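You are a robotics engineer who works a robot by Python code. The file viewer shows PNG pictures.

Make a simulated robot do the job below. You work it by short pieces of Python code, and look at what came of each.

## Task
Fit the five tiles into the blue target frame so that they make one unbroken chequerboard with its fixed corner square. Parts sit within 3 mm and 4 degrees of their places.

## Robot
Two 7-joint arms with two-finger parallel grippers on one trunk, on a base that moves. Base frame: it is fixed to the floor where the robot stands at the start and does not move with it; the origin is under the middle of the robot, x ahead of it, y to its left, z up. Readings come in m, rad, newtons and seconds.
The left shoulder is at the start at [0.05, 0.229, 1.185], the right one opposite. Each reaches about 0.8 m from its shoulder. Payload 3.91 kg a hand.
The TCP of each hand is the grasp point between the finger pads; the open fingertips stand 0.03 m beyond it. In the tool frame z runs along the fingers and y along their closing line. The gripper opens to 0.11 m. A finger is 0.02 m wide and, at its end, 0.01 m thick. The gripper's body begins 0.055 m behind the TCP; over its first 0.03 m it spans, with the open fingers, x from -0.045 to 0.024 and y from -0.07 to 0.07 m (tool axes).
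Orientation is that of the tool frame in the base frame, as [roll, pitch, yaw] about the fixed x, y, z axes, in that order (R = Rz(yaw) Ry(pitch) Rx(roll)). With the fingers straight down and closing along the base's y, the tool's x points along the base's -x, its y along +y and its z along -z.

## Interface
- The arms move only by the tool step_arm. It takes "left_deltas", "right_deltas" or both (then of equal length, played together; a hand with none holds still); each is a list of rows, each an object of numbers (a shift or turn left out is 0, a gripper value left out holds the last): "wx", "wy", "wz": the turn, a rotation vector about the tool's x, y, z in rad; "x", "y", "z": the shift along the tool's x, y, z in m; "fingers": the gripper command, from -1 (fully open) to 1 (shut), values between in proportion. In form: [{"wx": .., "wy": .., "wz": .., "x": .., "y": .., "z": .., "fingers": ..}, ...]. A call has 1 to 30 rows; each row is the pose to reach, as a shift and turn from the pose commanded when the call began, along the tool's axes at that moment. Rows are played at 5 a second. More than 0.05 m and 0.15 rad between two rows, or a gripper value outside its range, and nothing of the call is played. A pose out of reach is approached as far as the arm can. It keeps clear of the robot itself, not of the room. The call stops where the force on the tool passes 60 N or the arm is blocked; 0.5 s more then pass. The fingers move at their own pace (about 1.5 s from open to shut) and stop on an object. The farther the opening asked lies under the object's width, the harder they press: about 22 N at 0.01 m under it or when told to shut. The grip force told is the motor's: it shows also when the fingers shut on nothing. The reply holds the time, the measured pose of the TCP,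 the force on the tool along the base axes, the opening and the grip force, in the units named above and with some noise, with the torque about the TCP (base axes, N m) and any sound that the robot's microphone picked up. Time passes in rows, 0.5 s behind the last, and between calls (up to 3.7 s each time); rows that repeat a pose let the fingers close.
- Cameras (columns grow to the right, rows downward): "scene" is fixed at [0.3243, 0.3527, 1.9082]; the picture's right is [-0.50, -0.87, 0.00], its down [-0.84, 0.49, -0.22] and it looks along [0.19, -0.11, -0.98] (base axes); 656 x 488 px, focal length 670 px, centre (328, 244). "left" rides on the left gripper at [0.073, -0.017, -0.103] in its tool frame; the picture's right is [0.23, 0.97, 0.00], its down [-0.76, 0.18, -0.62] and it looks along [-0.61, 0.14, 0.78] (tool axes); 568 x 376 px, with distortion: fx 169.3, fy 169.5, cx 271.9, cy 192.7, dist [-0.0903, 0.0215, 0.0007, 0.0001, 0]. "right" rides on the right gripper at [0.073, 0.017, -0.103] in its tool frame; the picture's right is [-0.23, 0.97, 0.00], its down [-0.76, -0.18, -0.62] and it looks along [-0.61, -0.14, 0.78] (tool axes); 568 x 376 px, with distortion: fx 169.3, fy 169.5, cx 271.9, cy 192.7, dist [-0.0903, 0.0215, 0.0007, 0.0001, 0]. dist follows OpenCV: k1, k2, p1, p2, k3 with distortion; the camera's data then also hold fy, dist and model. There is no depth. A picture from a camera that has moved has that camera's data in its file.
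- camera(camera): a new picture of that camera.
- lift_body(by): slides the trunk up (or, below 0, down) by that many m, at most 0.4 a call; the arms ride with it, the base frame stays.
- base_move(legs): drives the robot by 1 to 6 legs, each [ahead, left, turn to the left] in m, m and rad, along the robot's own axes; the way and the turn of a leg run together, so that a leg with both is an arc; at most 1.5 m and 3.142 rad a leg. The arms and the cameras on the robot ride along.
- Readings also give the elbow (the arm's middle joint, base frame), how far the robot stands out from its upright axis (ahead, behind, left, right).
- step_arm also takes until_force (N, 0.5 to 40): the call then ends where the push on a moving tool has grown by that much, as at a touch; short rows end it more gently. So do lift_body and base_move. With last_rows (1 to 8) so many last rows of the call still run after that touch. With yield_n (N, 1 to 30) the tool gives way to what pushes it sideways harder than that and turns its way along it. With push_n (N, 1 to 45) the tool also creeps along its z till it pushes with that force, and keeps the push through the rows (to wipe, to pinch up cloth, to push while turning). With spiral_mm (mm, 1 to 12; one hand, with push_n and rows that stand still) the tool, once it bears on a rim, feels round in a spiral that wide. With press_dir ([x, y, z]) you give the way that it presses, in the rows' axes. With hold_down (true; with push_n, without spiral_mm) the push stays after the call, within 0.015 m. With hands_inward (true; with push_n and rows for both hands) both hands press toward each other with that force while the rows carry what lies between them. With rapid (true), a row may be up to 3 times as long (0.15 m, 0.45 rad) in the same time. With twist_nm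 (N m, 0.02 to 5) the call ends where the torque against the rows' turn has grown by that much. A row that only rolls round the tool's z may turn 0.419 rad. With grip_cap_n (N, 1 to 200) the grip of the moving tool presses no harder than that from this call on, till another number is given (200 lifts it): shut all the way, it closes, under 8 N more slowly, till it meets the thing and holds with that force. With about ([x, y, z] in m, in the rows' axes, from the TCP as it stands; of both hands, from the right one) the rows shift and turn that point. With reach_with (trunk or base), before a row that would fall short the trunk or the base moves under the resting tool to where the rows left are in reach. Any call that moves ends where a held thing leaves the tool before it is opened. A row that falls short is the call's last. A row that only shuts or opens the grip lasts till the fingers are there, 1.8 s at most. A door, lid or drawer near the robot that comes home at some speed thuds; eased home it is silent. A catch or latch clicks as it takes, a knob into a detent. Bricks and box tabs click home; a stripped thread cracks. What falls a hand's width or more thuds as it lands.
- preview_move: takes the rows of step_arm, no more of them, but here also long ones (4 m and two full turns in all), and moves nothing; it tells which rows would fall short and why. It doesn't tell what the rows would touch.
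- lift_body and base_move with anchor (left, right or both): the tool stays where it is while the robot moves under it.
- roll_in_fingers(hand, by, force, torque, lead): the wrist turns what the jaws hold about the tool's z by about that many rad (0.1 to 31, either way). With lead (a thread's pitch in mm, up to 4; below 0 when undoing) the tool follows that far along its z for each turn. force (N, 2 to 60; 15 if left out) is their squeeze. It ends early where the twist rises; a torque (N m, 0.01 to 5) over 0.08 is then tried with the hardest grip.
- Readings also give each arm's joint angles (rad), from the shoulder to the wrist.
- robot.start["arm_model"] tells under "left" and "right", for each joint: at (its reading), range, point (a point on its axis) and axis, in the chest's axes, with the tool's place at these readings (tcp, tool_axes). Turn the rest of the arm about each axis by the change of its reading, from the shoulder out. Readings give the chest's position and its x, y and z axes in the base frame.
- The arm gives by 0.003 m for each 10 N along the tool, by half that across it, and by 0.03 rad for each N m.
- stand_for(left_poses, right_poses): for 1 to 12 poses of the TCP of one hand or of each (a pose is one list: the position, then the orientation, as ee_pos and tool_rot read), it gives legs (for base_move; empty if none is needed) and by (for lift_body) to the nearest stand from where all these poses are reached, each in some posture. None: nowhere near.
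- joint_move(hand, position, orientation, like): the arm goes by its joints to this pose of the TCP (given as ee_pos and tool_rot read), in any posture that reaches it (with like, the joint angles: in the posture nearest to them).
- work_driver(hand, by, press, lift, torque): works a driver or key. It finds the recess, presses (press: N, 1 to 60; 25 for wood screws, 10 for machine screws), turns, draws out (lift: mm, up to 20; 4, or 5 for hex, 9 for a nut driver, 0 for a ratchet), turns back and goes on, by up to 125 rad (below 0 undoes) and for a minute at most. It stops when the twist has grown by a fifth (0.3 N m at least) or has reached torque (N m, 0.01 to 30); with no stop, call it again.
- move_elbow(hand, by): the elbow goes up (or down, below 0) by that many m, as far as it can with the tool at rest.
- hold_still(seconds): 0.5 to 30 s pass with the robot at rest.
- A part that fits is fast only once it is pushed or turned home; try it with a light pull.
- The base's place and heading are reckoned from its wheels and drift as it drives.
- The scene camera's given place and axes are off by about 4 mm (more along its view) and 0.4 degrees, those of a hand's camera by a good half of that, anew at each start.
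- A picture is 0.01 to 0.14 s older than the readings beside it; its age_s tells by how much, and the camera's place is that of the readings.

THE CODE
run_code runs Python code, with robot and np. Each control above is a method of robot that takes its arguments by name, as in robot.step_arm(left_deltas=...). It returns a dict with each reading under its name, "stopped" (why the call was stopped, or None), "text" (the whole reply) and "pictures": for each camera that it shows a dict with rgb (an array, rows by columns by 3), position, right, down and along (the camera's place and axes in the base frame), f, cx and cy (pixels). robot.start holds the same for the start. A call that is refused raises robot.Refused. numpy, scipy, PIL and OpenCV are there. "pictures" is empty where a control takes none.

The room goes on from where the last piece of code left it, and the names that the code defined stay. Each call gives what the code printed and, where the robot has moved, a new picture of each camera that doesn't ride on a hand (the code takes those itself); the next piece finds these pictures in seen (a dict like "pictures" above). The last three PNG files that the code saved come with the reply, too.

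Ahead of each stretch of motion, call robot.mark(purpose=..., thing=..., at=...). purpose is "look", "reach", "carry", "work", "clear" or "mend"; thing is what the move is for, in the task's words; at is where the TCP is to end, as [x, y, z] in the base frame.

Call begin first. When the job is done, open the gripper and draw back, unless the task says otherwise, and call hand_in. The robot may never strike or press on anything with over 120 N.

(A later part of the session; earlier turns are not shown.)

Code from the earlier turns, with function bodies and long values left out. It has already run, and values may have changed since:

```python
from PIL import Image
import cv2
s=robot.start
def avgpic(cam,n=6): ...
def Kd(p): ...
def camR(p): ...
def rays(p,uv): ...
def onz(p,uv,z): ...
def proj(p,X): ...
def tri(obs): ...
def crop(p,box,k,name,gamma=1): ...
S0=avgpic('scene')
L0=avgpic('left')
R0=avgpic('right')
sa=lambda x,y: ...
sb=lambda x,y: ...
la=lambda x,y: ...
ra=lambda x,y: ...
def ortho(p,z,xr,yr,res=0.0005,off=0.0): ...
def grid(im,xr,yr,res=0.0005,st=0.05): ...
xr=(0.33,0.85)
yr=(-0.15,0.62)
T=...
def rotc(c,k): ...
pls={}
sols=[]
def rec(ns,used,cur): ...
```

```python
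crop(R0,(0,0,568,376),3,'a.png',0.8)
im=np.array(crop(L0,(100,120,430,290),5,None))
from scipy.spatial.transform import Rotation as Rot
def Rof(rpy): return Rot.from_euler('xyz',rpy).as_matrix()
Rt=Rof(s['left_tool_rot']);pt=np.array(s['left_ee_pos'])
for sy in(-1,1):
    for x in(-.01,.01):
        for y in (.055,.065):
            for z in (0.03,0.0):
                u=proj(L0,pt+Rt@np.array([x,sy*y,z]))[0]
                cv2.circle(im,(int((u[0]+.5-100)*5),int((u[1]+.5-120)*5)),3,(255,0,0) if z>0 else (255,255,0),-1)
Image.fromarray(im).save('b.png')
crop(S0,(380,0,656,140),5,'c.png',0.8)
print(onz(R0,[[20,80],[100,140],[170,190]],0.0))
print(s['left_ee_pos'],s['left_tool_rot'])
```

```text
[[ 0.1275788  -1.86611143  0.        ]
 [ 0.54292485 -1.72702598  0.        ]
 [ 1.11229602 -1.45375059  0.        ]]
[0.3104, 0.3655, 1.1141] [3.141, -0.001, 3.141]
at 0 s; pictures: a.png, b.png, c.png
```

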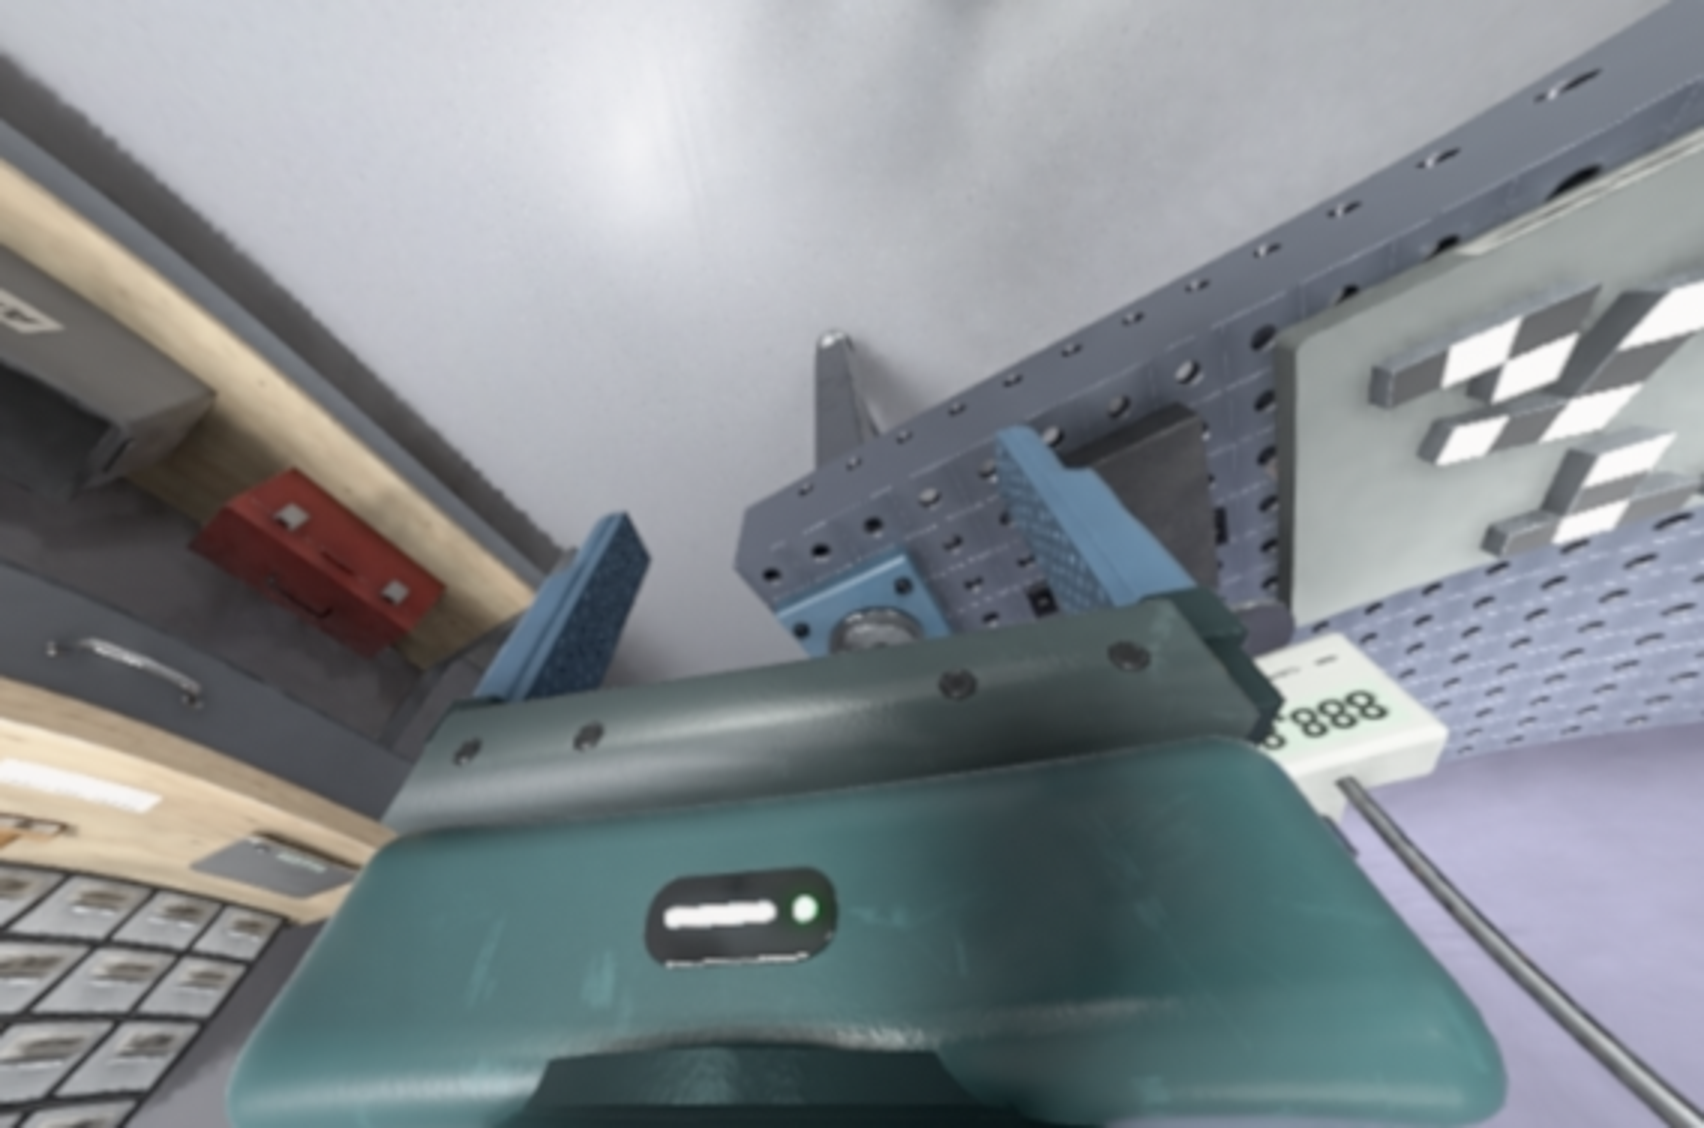

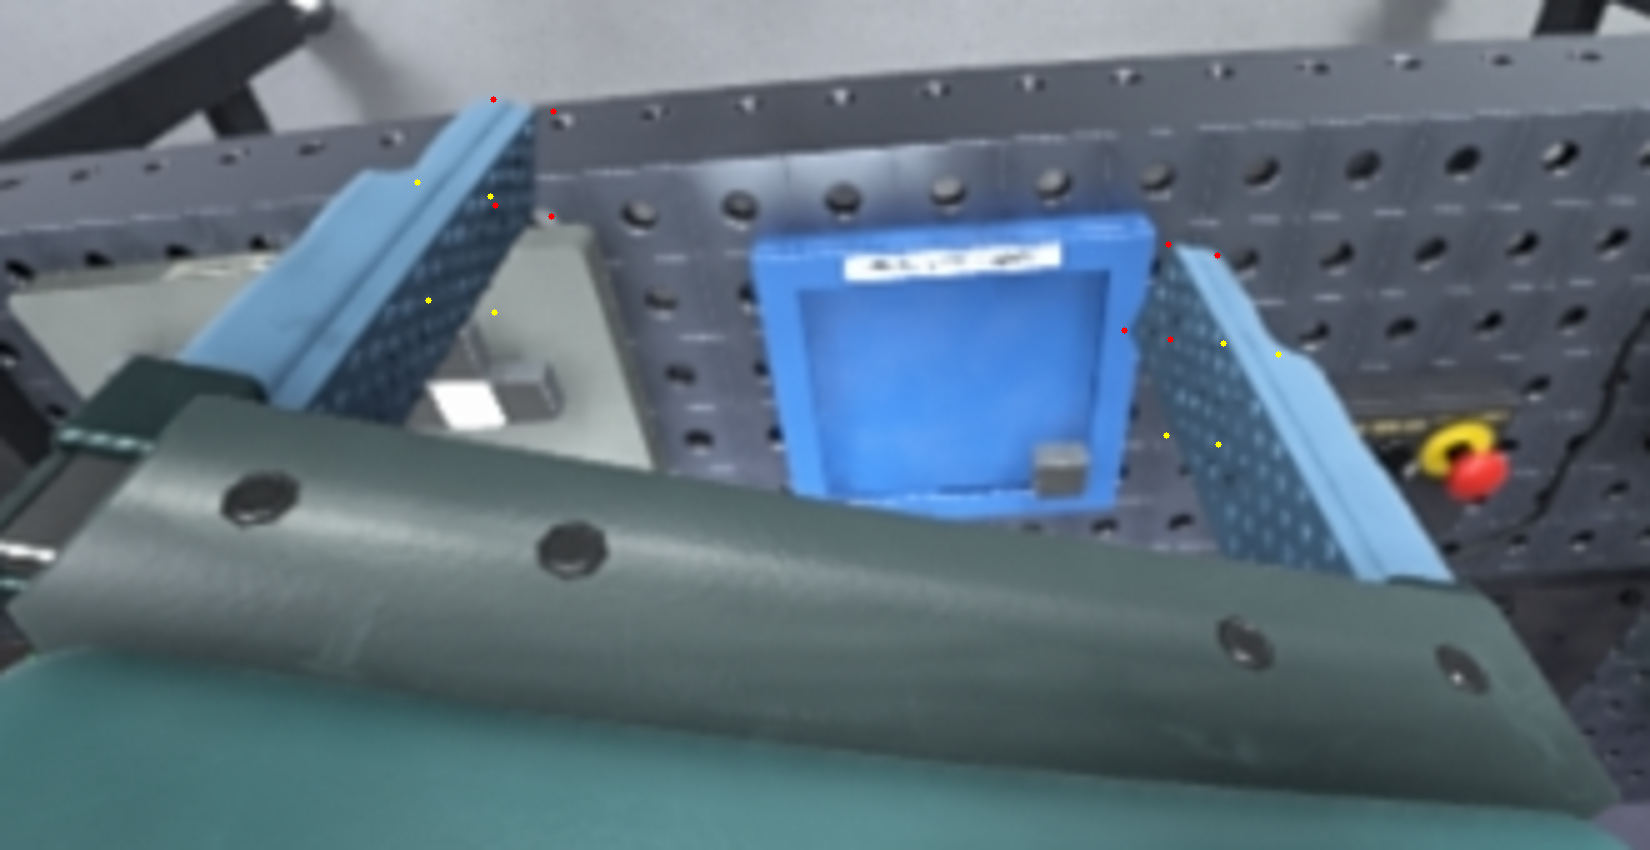

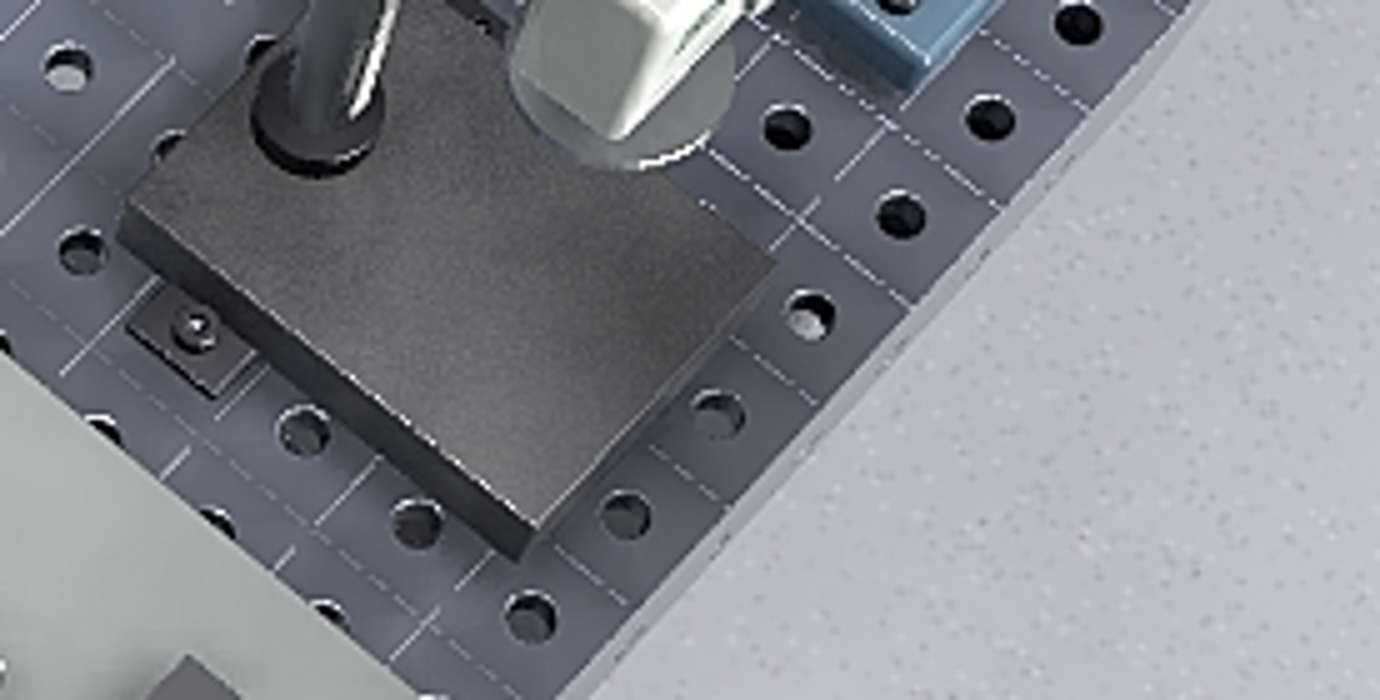

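```python
from scipy.optimize import least_squares
from scipy.ndimage import map_coordinates, gaussian_filter1d
def Rz(a): return Rot.from_euler('z',a).as_matrix()
RD=np.diag([-1.,1,-1])
def Rh(psi): return Rz(psi)@RD
def tw(pose,rc,pitch=0.03):
    "tile coords (row,col in cells; cell (0,0) centre is the origin) -> world"
    rc=np.asarray(rc,float).reshape(-1,2); x,y,th,z=pose
    return np.c_[-rc*pitch,np.zeros(len(rc))]@Rz(th).T+np.array([x,y,z])
def white_samples(n,m=7):
    out=[]
    for (r,c),v in T[n].items():
        if not v: continue
        for d in [(1,0),(-1,0),(0,1),(0,-1)]:
            outer=(r+d[0],c+d[1]) not in T[n]
            for t in np.linspace(-.33,.33,m):
                out.append((r+.5*d[0]+t*d[1],c+.5*d[1]+t*d[0],d[0],d[1],outer))
    return np.array(out,float)
def wpts(sm,pose,pitch,e):
    return tw(pose,sm[:,:2]-sm[:,2:4]*sm[:,4:5]*e/pitch,pitch)
def find_white(p,n,pose,pitch=0.03,e=0.0004,W=2.5,off=0.,vis=None,m=7):
    sm=white_samples(n,m); X=wpts(sm,pose,pitch,e); uv=proj(p,X)
    sm2=sm.copy(); sm2[:,0]+=.02*sm[:,3]; sm2[:,1]+=.02*sm[:,2]
    t=proj(p,wpts(sm2,pose,pitch,e))-uv; t/=np.linalg.norm(t,axis=1,keepdims=True); nn=np.c_[-t[:,1],t[:,0]]
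    sm3=sm.copy(); sm3[:,:2]+=.02*sm[:,2:4]
    nn*=np.sign(((proj(p,wpts(sm3,pose,pitch,e))-uv)*nn).sum(1))[:,None]
    g=p['rgb'].min(2); ss=np.arange(-W-2,W+2.01,.1); keep=[];obs=[]
    ok=np.ones(len(X),bool) if vis is None else vis(X)
    for i in range(len(sm)):
        if not ok[i]: continue
        q=uv[i]+ss[:,None]*nn[i]-off
        if q.min()<1 or q[:,0].max()>g.shape[1]-2 or q[:,1].max()>g.shape[0]-2: continue
        pr_=map_coordinates(g,[q[:,1],q[:,0]],order=1)
        d=-gaussian_filter1d(pr_,6,order=1)*10
        j=20+np.argmax(d[20:-20])
        if d[j]<12 or j in(20,len(ss)-21) or pr_[j-18]<170: continue
        keep.append(i);obs.append(uv[i]+ss[j]*nn[i])
    return sm[keep],np.array(obs).reshape(-1,2),nn[keep]
o2w=lambda c,r:(0.85-r*.0005,0.62-c*.0005)
TP={'L':[*o2w(601,252),.28,.888],'T':[*o2w(750,214),.3,.888],'V':[*o2w(946,405),.07,.888],'J':[*o2w(1052,490),.3,.888],'P':[*o2w(769,589),.3,.888]}
for n in T:
    x=np.r_[TP[n][:3],0.03,0.0004,0]
    for it in range(3):
        sm,ob,nn=find_white(S0,n,[*x[:3],.888],x[3],x[4],off=.5)
        f=lambda x:((proj(S0,wpts(sm,[*x[:3],.888],x[3],x[4]))-ob)*nn).sum(1)+x[5]
        r_=least_squares(f,x,loss='soft_l1',f_scale=.2,x_scale=[1e-3,1e-3,.01,1e-3,1e-3,1]);x=r_.x
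    TP[n]=[*x[:3],.888]; print(n,x.round(5),np.degrees(x[2]).round(2),len(sm),r_.fun.std().round(2))
TS={k:list(v) for k,v in TP.items()}
fi=onz(S0,[sb(830,460),sb(487,831),sb(482,138)],0.880);print(fi,np.linalg.norm(fi[0]-fi[1]),np.linalg.norm(fi[0]-fi[2]))
fo=onz(S0,[sb(917,460),sb(492,922),sb(52,497),sb(487,57)],0.880);print(fo,[np.linalg.norm(fo[i]-fo[i-1]) for i in range(4)])
FP=[0.5518,0.5335,np.radians(17.9),.888]
def P6(p,psi): return [*p,*Rot.from_matrix(Rh(psi)).as_euler('xyz')]
up=np.array([0,0,.024])
poses=[P6(tw(TP['L'],(1,0))[0]+up,.28),P6(tw(FP,(0,3))[0]+up,-1.26),P6(tw(TP['T'],(1,1))[0]+up,.3-np.pi),P6(tw(FP,(3,1))[0]+up,.31),P6(tw(TP['J'],(1,1))[0]+up,-1.27),P6(tw(FP,(3,4))[0]+up,.31),P6(tw(TP['V'],(0,1))[0]+up,.07)]
print(robot.stand_for(left_poses=[[float(v) for v in q] for q in poses])['text'])
print(np.array([robot.camera(camera='left')['pictures']['left']['position'] for _ in range(4)]))
```

```text
L [0.72289 0.32035 0.30444 0.03004 0.0009  0.32236] 17.44 84 0.16
T [7.4293e-01 2.4445e-01 3.1100e-01 3.0190e-02 7.2000e-04 1.3512e-01] 17.82 56 0.19
V [0.64801 0.14724 0.06315 0.03014 0.0007  0.19342] 3.62 84 0.17
J [0.6058  0.09364 0.30637 0.0303  0.0008  0.17183] 17.55 56 0.14
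P [0.55545 0.23573 0.30613 0.03011 0.00083 0.25568] 17.54 56 0.14
[[0.46488379 0.36360363 0.88      ]
 [0.41907936 0.50658733 0.88      ]
 [0.60776998 0.40900915 0.88      ]] 0.1501412186504722 0.14992705822432112
[[0.45152382 0.34048789 0.88      ]
 [0.39488833 0.51764234 0.88      ]
 [0.57415906 0.57532124 0.88      ]
 [0.63009132 0.3954866  0.88      ]] [np.float64(0.1868454123178279), np.float64(0.18598731141157765), np.float64(0.18832114195538174), np.float64(0.1883319357562887)]
legs: [[0.225, 0.0, 0.0]]
by: 0.0
[[0.2374 0.3482 1.2175]
 [0.2374 0.3482 1.2175]
 [0.2374 0.3482 1.2175]
 [0.2374 0.3482 1.2175]]
at 0 s; pictures: scene
```

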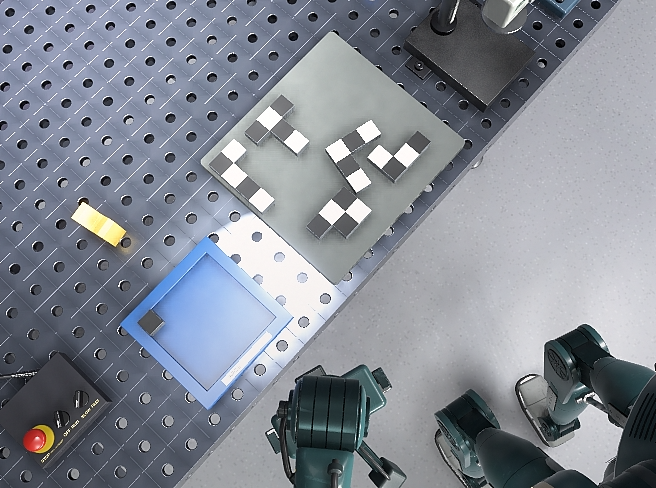

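```python
robot.mark(purpose='reach',thing='tiles',at=[0.54,0.30,1.114])
r=robot.base_move(legs=[[0.135,0.053,-0.28]]);print(r['text']);last=r
L1=avgpic('left');crop(L1,(0,0,568,376),3,'a.png')
print({k:v for k,v in L1.items() if k!='rgb'})
```

```text
clock: 1.6
left_ee_pos: [0.5365, 0.2994, 1.1132]
left_tool_rot: [-3.141, 0.0, 2.865]
left_contact_force: [0.2, 0.3, 0.3]
left_ft_torque: [0.01, -0.03, 0.02]
left_finger_gap: 0.11
left_finger_force: 0.0
left_joint angles: [0.145, 1.916, 0.103, 2.182, 1.995, -1.576, 0.604]
left_elbow: [0.3327, 0.5183, 1.2922]
right_ee_pos: [0.5245, -0.4351, 1.0961]
right_tool_rot: [-3.14, -0.001, 2.864]
right_contact_force: [0.5, 0.2, -0.5]
right_ft_torque: [0.01, 0.04, -0.01]
right_finger_gap: 0.1101
right_finger_force: 0.1
right_joint angles: [1.794, 0.977, -1.574, 1.492, -1.459, 1.761, -2.615]
right_elbow: [0.2351, -0.4881, 1.2291]
trunk travel left (down, up): [-0.405, 0.098]
robot x, y, heading: [0.1381, 0.032, -0.277]
stands out: [0.547, 0.295, 0.592, 0.535]
chest position: [0.1369, 0.0324, 1.1858]
chest axes: [[0.9622, -0.2723, -0.0005], [0.2723, 0.9622, -0.0001], [0.0005, 0.0, 1.0]]
{'position': array([0.4602, 0.3021, 1.2166]), 'right': array([0.0472, 0.9989, 0.0014]), 'down': array([ 0.783 , -0.0378,  0.6209]), 'along': array([ 0.6202, -0.0281, -0.7839]), 'f': 169.3, 'cx': 271.9, 'cy': 192.7, 'fy': 169.5, 'dist': array([-0.0903,  0.0215,  0.0007,  0.0001,  0.    ]), 'model': 'radial', 'age_s': 0.079}
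at 2 s; pictures: scene, a.png
```

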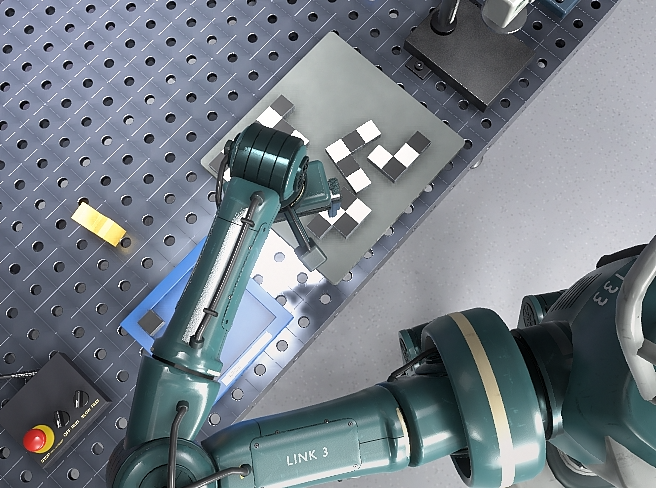

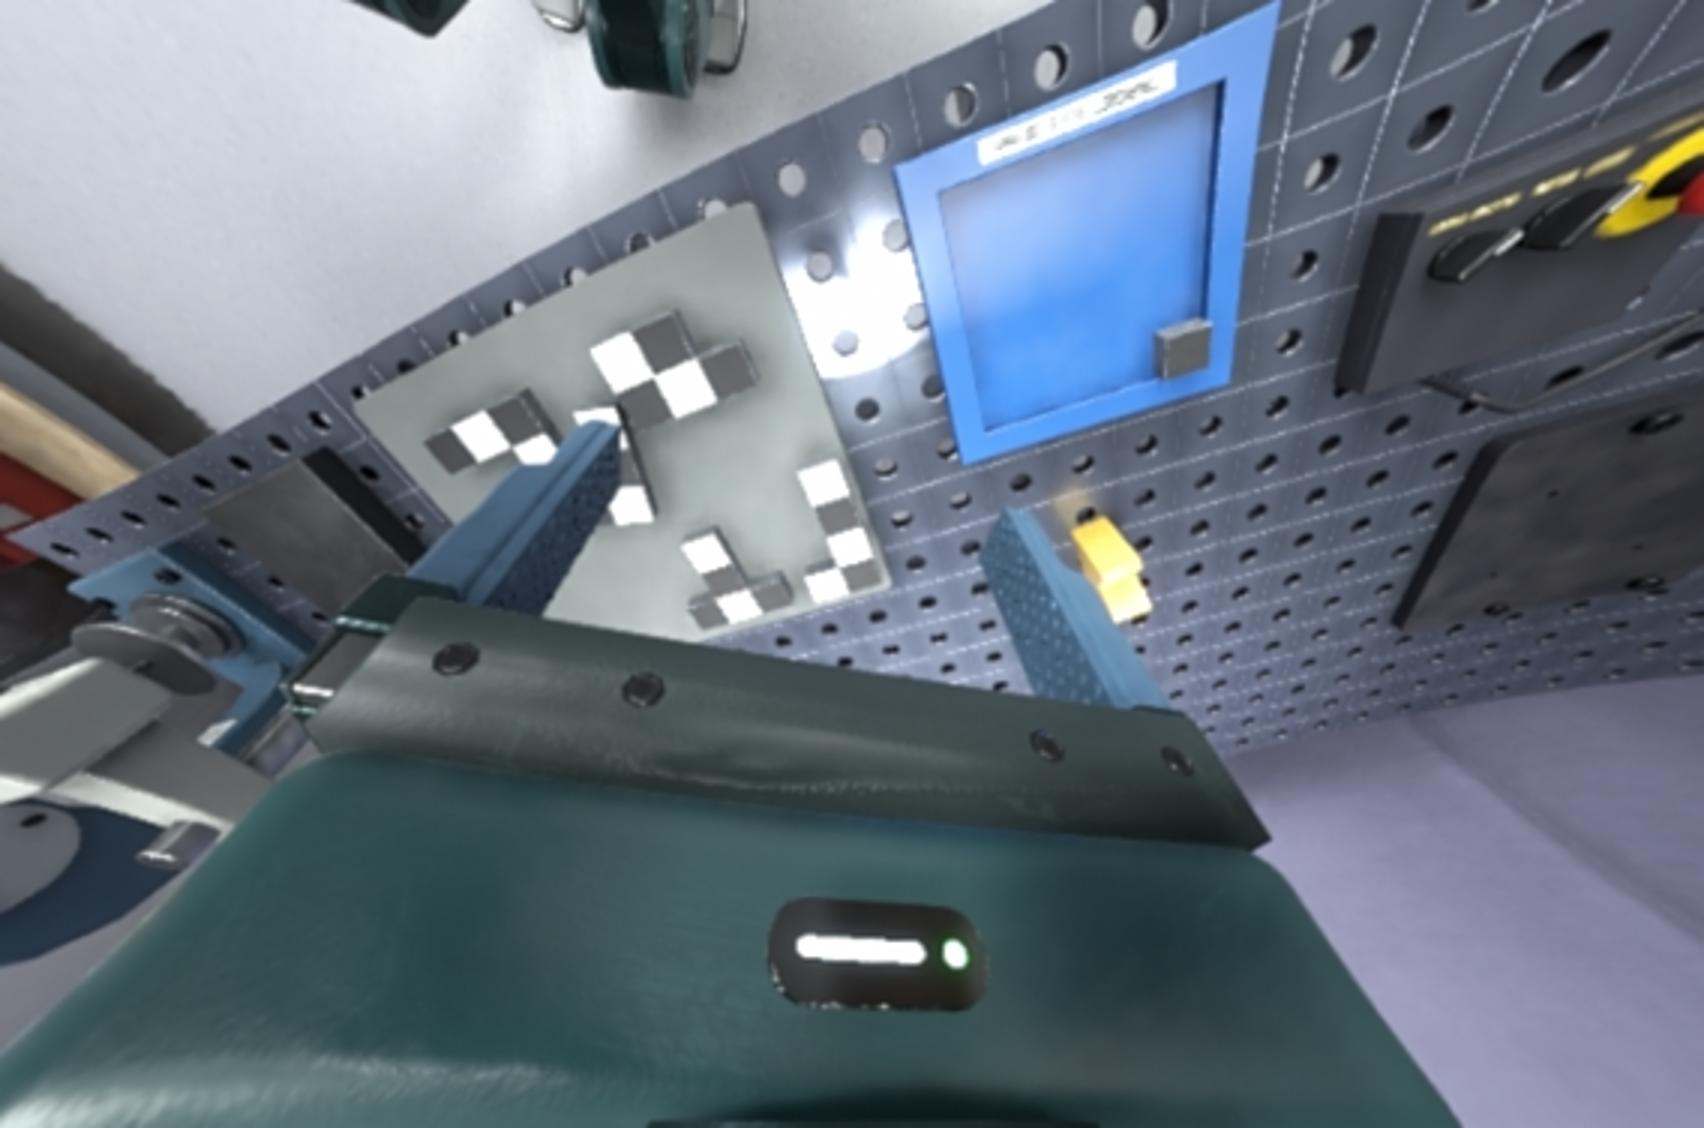

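```python
def meas(r): return np.array(r['left_ee_pos']),Rof(r['left_tool_rot'])
p_,R_=meas(s); print(R_.T@(L0['position']-p_), R_.T@camR(L0))
p_,R_=meas(last); print(R_.T@(L1['position']-p_), R_.T@camR(L1))
def outline(n):
    segs=[]
    cells=T[n] if n in T else {(0,0):0}
    for (r,c) in cells:
        for d in [(1,0),(-1,0),(0,1),(0,-1)]:
            if (r+d[0],c+d[1]) not in cells: segs.append([(r+.5*d[0]+t*d[1],c+.5*d[1]+t*d[0]) for t in(-.5,.5)])
    return np.array(segs)
def fit_tile(p,n,pose,Ws=(4,2.5,2),freez=False,vis=None,e=0.00075):
    x=np.r_[pose,0.2]
    for W in Ws:
        sm,ob,nn=find_white(p,n,x[:4],.03,e,W=W,vis=vis)
        f=lambda x:np.r_[((proj(p,wpts(sm,x[:4],.03,e))-ob)*nn).sum(1)+x[4],(x[3]-pose[3])*(10 if freez else 1e5),(x[4]-.2)*1]
        r_=least_squares(f,x,loss='cauchy',f_scale=.4,x_scale=[1e-3,1e-3,.01,1e-3,1]);x=r_.x
    return x,len(sm),np.median(np.abs(r_.fun))
for n in 'LTP':
    for fz in (False,True):
        x,k,m=fit_tile(L1,n,TS[n],freez=fz);print(n,(x[:4]-TS[n]).round(4),x[4].round(2),k,m.round(2))
def fing(gap): return float(np.clip(1-2*gap/0.11,-1,1))
cmd={'p':np.array(last['left_ee_pos']),'R':Rh(2.865-np.pi),'psi':2.865-np.pi}
def rows_for(path):
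    "path: list of (p,psi,fingers or None)"
    out=[]
    for p,psi,g in path:
        d=cmd['R'].T@(np.asarray(p)-cmd['p'])
        w=Rot.from_matrix(cmd['R'].T@Rh(psi)).as_rotvec()
        if abs(psi-cmd['psi'])>2.5 and w[2]*(psi-cmd['psi'])>0: w=w*(1-2*np.pi/np.linalg.norm(w))
        row=dict(zip(['x','y','z','wx','wy','wz'],map(float,np.r_[d,w])))
        if g is not None: row['fingers']=float(g)
        out.append(row)
    return out
def brief(r):
    p,R=meas(r)
    print('t',r['clock'],'p',p,'err mm',((p-cmd['p'])*1e3).round(1),'rot err',Rot.from_matrix(R@cmd['R'].T).as_rotvec().round(4),'F',r['left_contact_force'],'gap',r['left_finger_gap'],r['left_finger_force'],'stop',r['stopped'],'q',r['left_joint angles'],[l for l in r['text'].split('\n') if 'sound' in l or 'hear' in l or 'short' in l])
def play(path,**kw):
    global last
    r=robot.step_arm(left_deltas=rows_for(path),**kw);last=r
    cmd.update(p=np.array(path[-1][0],float),R=Rh(path[-1][1]),psi=path[-1][1]);brief(r)
    return r
def curve(ctrl,psi1,g=None,vmax=.04,wmax=.135,t0=0.,t1=1.,g_from=0.):
    "Bezier from the commanded pose through control points, eased; yaw turns between t0 and t1"
    from math import comb
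    C=np.array([cmd['p'],*ctrl],float);k=len(C)-1;psi0=cmd['psi']
    u=np.linspace(0,1,400);B=sum(comb(k,i)*(u**i*(1-u)**(k-i))[:,None]*C[i] for i in range(k+1))
    sl=np.r_[0,np.cumsum(np.linalg.norm(np.diff(B,axis=0),axis=1))]
    def ease(t,a):
        t=np.clip(t,0,1);v=1/(1-a)
        return np.where(t<a,v*t*t/(2*a),np.where(t>1-a,1-v*(1-t)**2/(2*a),v*(t-a/2)))
    for N in range(2,31):
        t=np.arange(N+1)/N;ss=ease(t,.3)*sl[-1]
        Pp=np.stack([np.interp(ss,sl,B[:,i]) for i in range(3)],1);ps=psi0+(psi1-psi0)*ease((t-t0)/(t1-t0),.12)
        if np.linalg.norm(np.diff(Pp,axis=0),axis=1).max()<=vmax and np.abs(np.diff(ps)).max()<=wmax:break
    return [(Pp[i],float(ps[i]),g if t[i]>=g_from else None) for i in range(1,N+1)]
Z=lambda h:np.array([0,0,h])
gL=tw(TP['L'],(1.15,0))[0]; pre=gL+Z(.03+.03)
path=curve([pre+Z(.07),pre],TP['L'][2],fing(.05))
print(len(path),robot.preview_move(left_deltas=rows_for(path))['text'])
```

```text
[ 0.0730931  -0.01728202 -0.10333722] [[ 0.22851063 -0.76048795 -0.60781657]
 [ 0.97354065  0.17928479  0.14168824]
 [ 0.00122007 -0.62411141  0.78133441]]
[ 0.07413727 -0.01829986 -0.10338917] [[ 0.22742792 -0.76356981 -0.60434897]
 [ 0.97379287  0.17705669  0.14275286]
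 [-0.00199775 -0.6209767   0.78382647]]
L [-0.0046  0.0063  0.0036  0.    ] 0.43 84 0.08
L [-0.0061  0.0063  0.0045  0.0023] 0.4 84 0.1
T [-0.0049  0.0059  0.0061  0.    ] 0.42 56 0.08
T [-0.0049  0.0059  0.0055 -0.    ] 0.42 56 0.07
P [-0.0048  0.0057  0.0035  0.    ] 0.42 56 0.08
P [-0.0053  0.0062  0.0056  0.0015] 0.39 56 0.09
9 every row is in reach
at 2 s; pictures: scene
```

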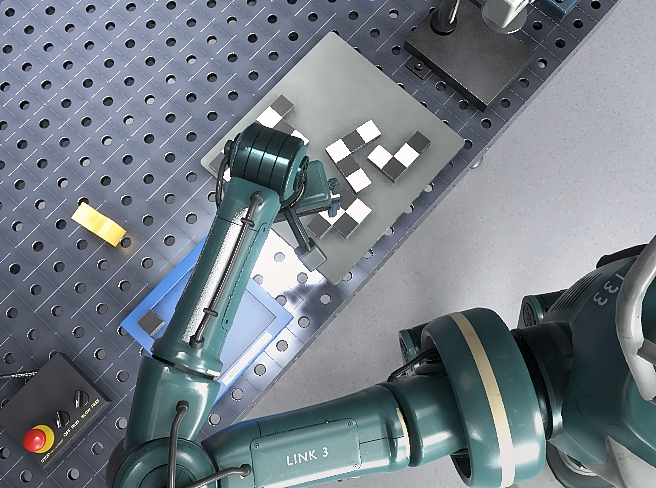

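```python
for n in T: TP[n]=list(np.array(TS[n])+[-.005,.006,.004,0.001])
gL=tw(TP['L'],(1.1,0))[0]; pre=gL+Z(.03+.03)
robot.mark(purpose='reach',thing='long L tile',at=[float(v) for v in gL+Z(.024)])
r=play(curve([pre+Z(.07),pre],TP['L'][2],fing(.05)));print(r['text'])
L2=avgpic('left');crop(L2,(0,0,568,376),3,'a.png')
p_,R_=meas(last); print(R_.T@(L2['position']-p_), R_.T@camR(L2))
print(cmd['R'].T@(L2['position']-cmd['p']), cmd['R'].T@camR(L2))
```

```text
t 4.1 p [0.6847 0.3153 0.9507] err mm [-1.7 -1.   1.7] rot err [-0.0003  0.003  -0.0019] F [-0.1, -0.5, -0.2] gap 0.05 0.1 stop None q [-0.834, 2.183, 0.339, 1.634, 2.007, -1.004, 0.873] []
clock: 4.1
left_ee_pos: [0.6847, 0.3153, 0.9507]
left_tool_rot: [3.141, -0.003, -2.835]
left_contact_force: [-0.1, -0.5, -0.2]
left_ft_torque: [0.03, 0.03, 0.0]
left_finger_gap: 0.05
left_finger_force: 0.1
left_joint angles: [-0.834, 2.183, 0.339, 1.634, 2.007, -1.004, 0.873]
left_elbow: [0.4602, 0.4378, 1.2942]
right_ee_pos: [0.5246, -0.4351, 1.0963]
right_tool_rot: [-3.14, -0.001, 2.864]
right_contact_force: [0.3, 0.2, 1.0]
right_ft_torque: [-0.02, -0.01, -0.02]
right_finger_gap: 0.1101
right_finger_force: 0.0
right_joint angles: [1.794, 0.977, -1.574, 1.491, -1.459, 1.761, -2.615]
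right_elbow: [0.2315, -0.4887, 1.2281]
left joints allow a turn about the tool's z of: [3.84, -2.443]
trunk travel left (down, up): [-0.405, 0.098]
robot x, y, heading: [0.1386, 0.0321, -0.277]
stands out: [0.547, 0.295, 0.547, 0.535]
chest position: [0.137, 0.0325, 1.1858]
chest axes: [[0.9621, -0.2726, 0.0], [0.2726, 0.9621, 0.0], [0.0, 0.0, 1.0]]
[ 0.07272729 -0.01697672 -0.10259236] [[ 0.22728919 -0.76247296 -0.60578429]
 [ 0.97382672  0.17864403  0.14052699]
 [ 0.00107171 -0.62186919  0.7831204 ]]
[ 0.07442673 -0.01735495 -0.1045    ] [[ 2.25485436e-01 -7.64664365e-01 -6.03692577e-01]
 [ 9.74246521e-01  1.76859357e-01  1.39873103e-01]
 [-1.87296663e-04 -6.19684740e-01  7.84850806e-01]]
at 4 s; pictures: scene, a.png
```

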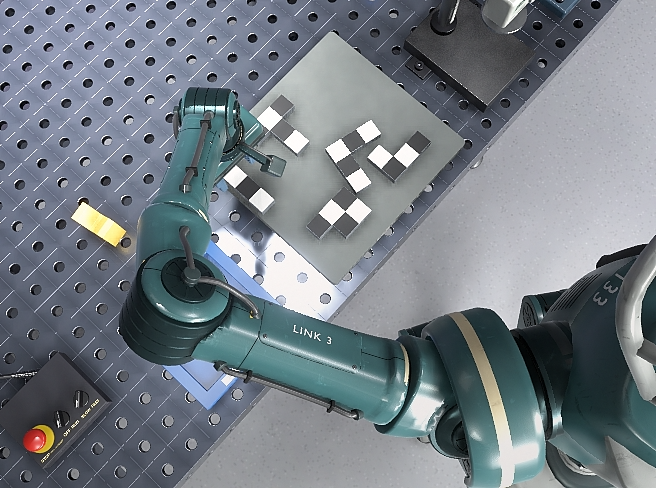

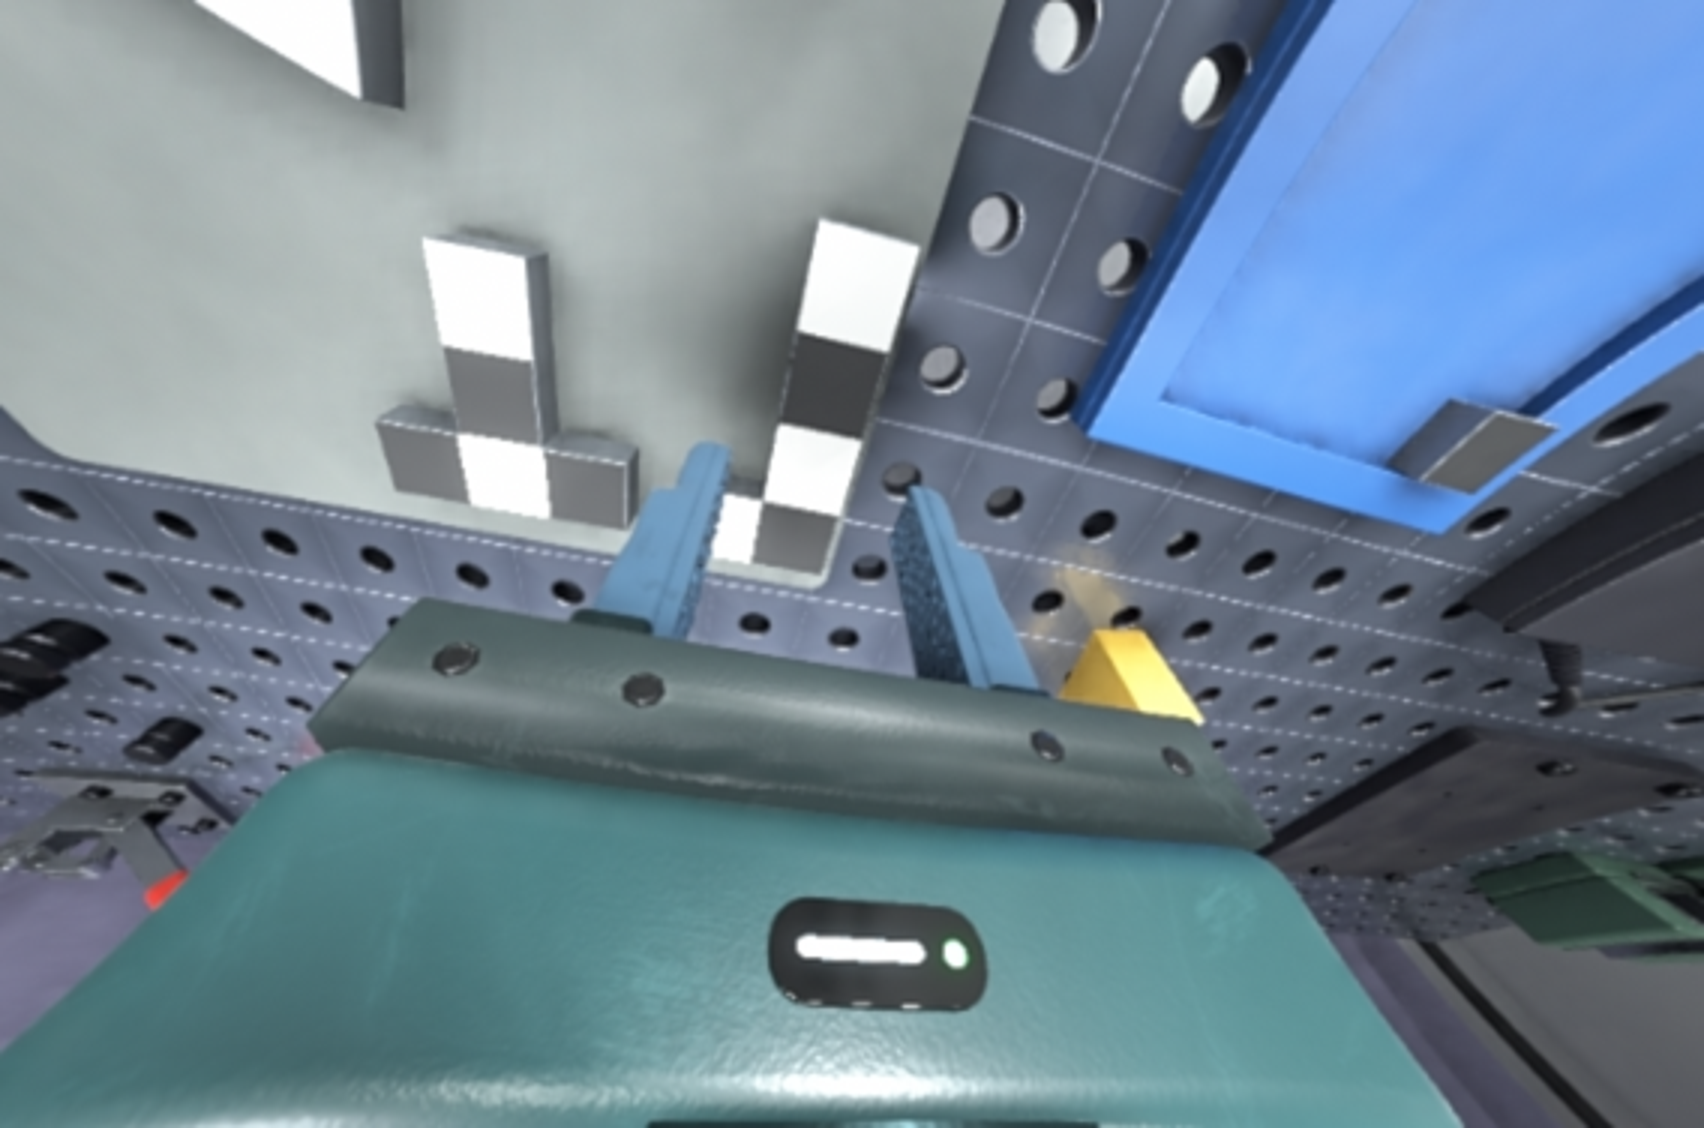

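```python
Mc=np.array([0.073,-0.0171,-0.103]); Rm=np.array([[0.2275,-0.7616,-0.6067],[0.9738,0.178,0.1418],[0,-0.623,0.7822]]);u,_,vt=np.linalg.svd(Rm);Rm=u@vt
def toolpose(p):
    R=camR(p)@Rm.T; return p['position']-R@Mc,R
CAL=np.zeros(6)
def cal(p,c=None):
    c=CAL if c is None else c
    t,R=toolpose(p); q=dict(p); Rc=R@Rot.from_rotvec(c[3:]).as_matrix()@Rm
    q['position']=t+R@(Mc+c[:3]); q['right'],q['down'],q['along']=Rc.T; q['tool']=(t,R); return q
def mkvis(p,gap,mar=.002):
    t,R=p['tool']; o=R.T@(p['position']-t)
    def vis(X):
        Y=(X-t)@R; ok=np.ones(len(X),bool)
        for a in np.linspace(.05,1,120):
            q=o+a*(Y-o); ay=np.abs(q[:,1]); th=np.where(q[:,2]>.006,.010,.017)
            ok&=~((np.abs(q[:,0])<.011+mar)&(ay>gap/2-mar)&(ay<gap/2+th+mar)&(q[:,2]<.03+mar))
            ok&=~((q[:,0]<.026)&(ay<.075)&(q[:,2]<-.052))
        return ok
    return vis
c2=cal(L2);v2=mkvis(c2,.05)
for n in 'LT':
    x,k,m=fit_tile(c2,n,TP[n],Ws=(6,3,2),freez=True,vis=v2);print(n,x.round(4),(x[:4]-TS[n]).round(4),k,m.round(2))
a=crop(L2,(205,135,335,215),10,None,.8);a.save('a.png')
b=Image.new('RGB',(1400,1400))
for i,(P_,bx) in enumerate([(L1,(165,125,235,195)),(L1,(310,155,380,225)),(L0,(165,125,235,195)),(L0,(310,155,380,225))]): b.paste(crop(P_,bx,10,None,.8),(700*(i%2),700*(i//2)))
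b.save('b.png')
crop(L2,(350,60,568,190),7,'c.png')
```

```text
L [0.7198 0.3255 0.3081 0.8905 0.2745] [-0.0031  0.0052  0.0037  0.0025] 67 0.07
T [0.7398 0.2497 0.3139 0.8904 0.4197] [-0.0031  0.0052  0.0029  0.0024] 56 0.09
at 4 s; pictures: a.png, b.png, c.png
```

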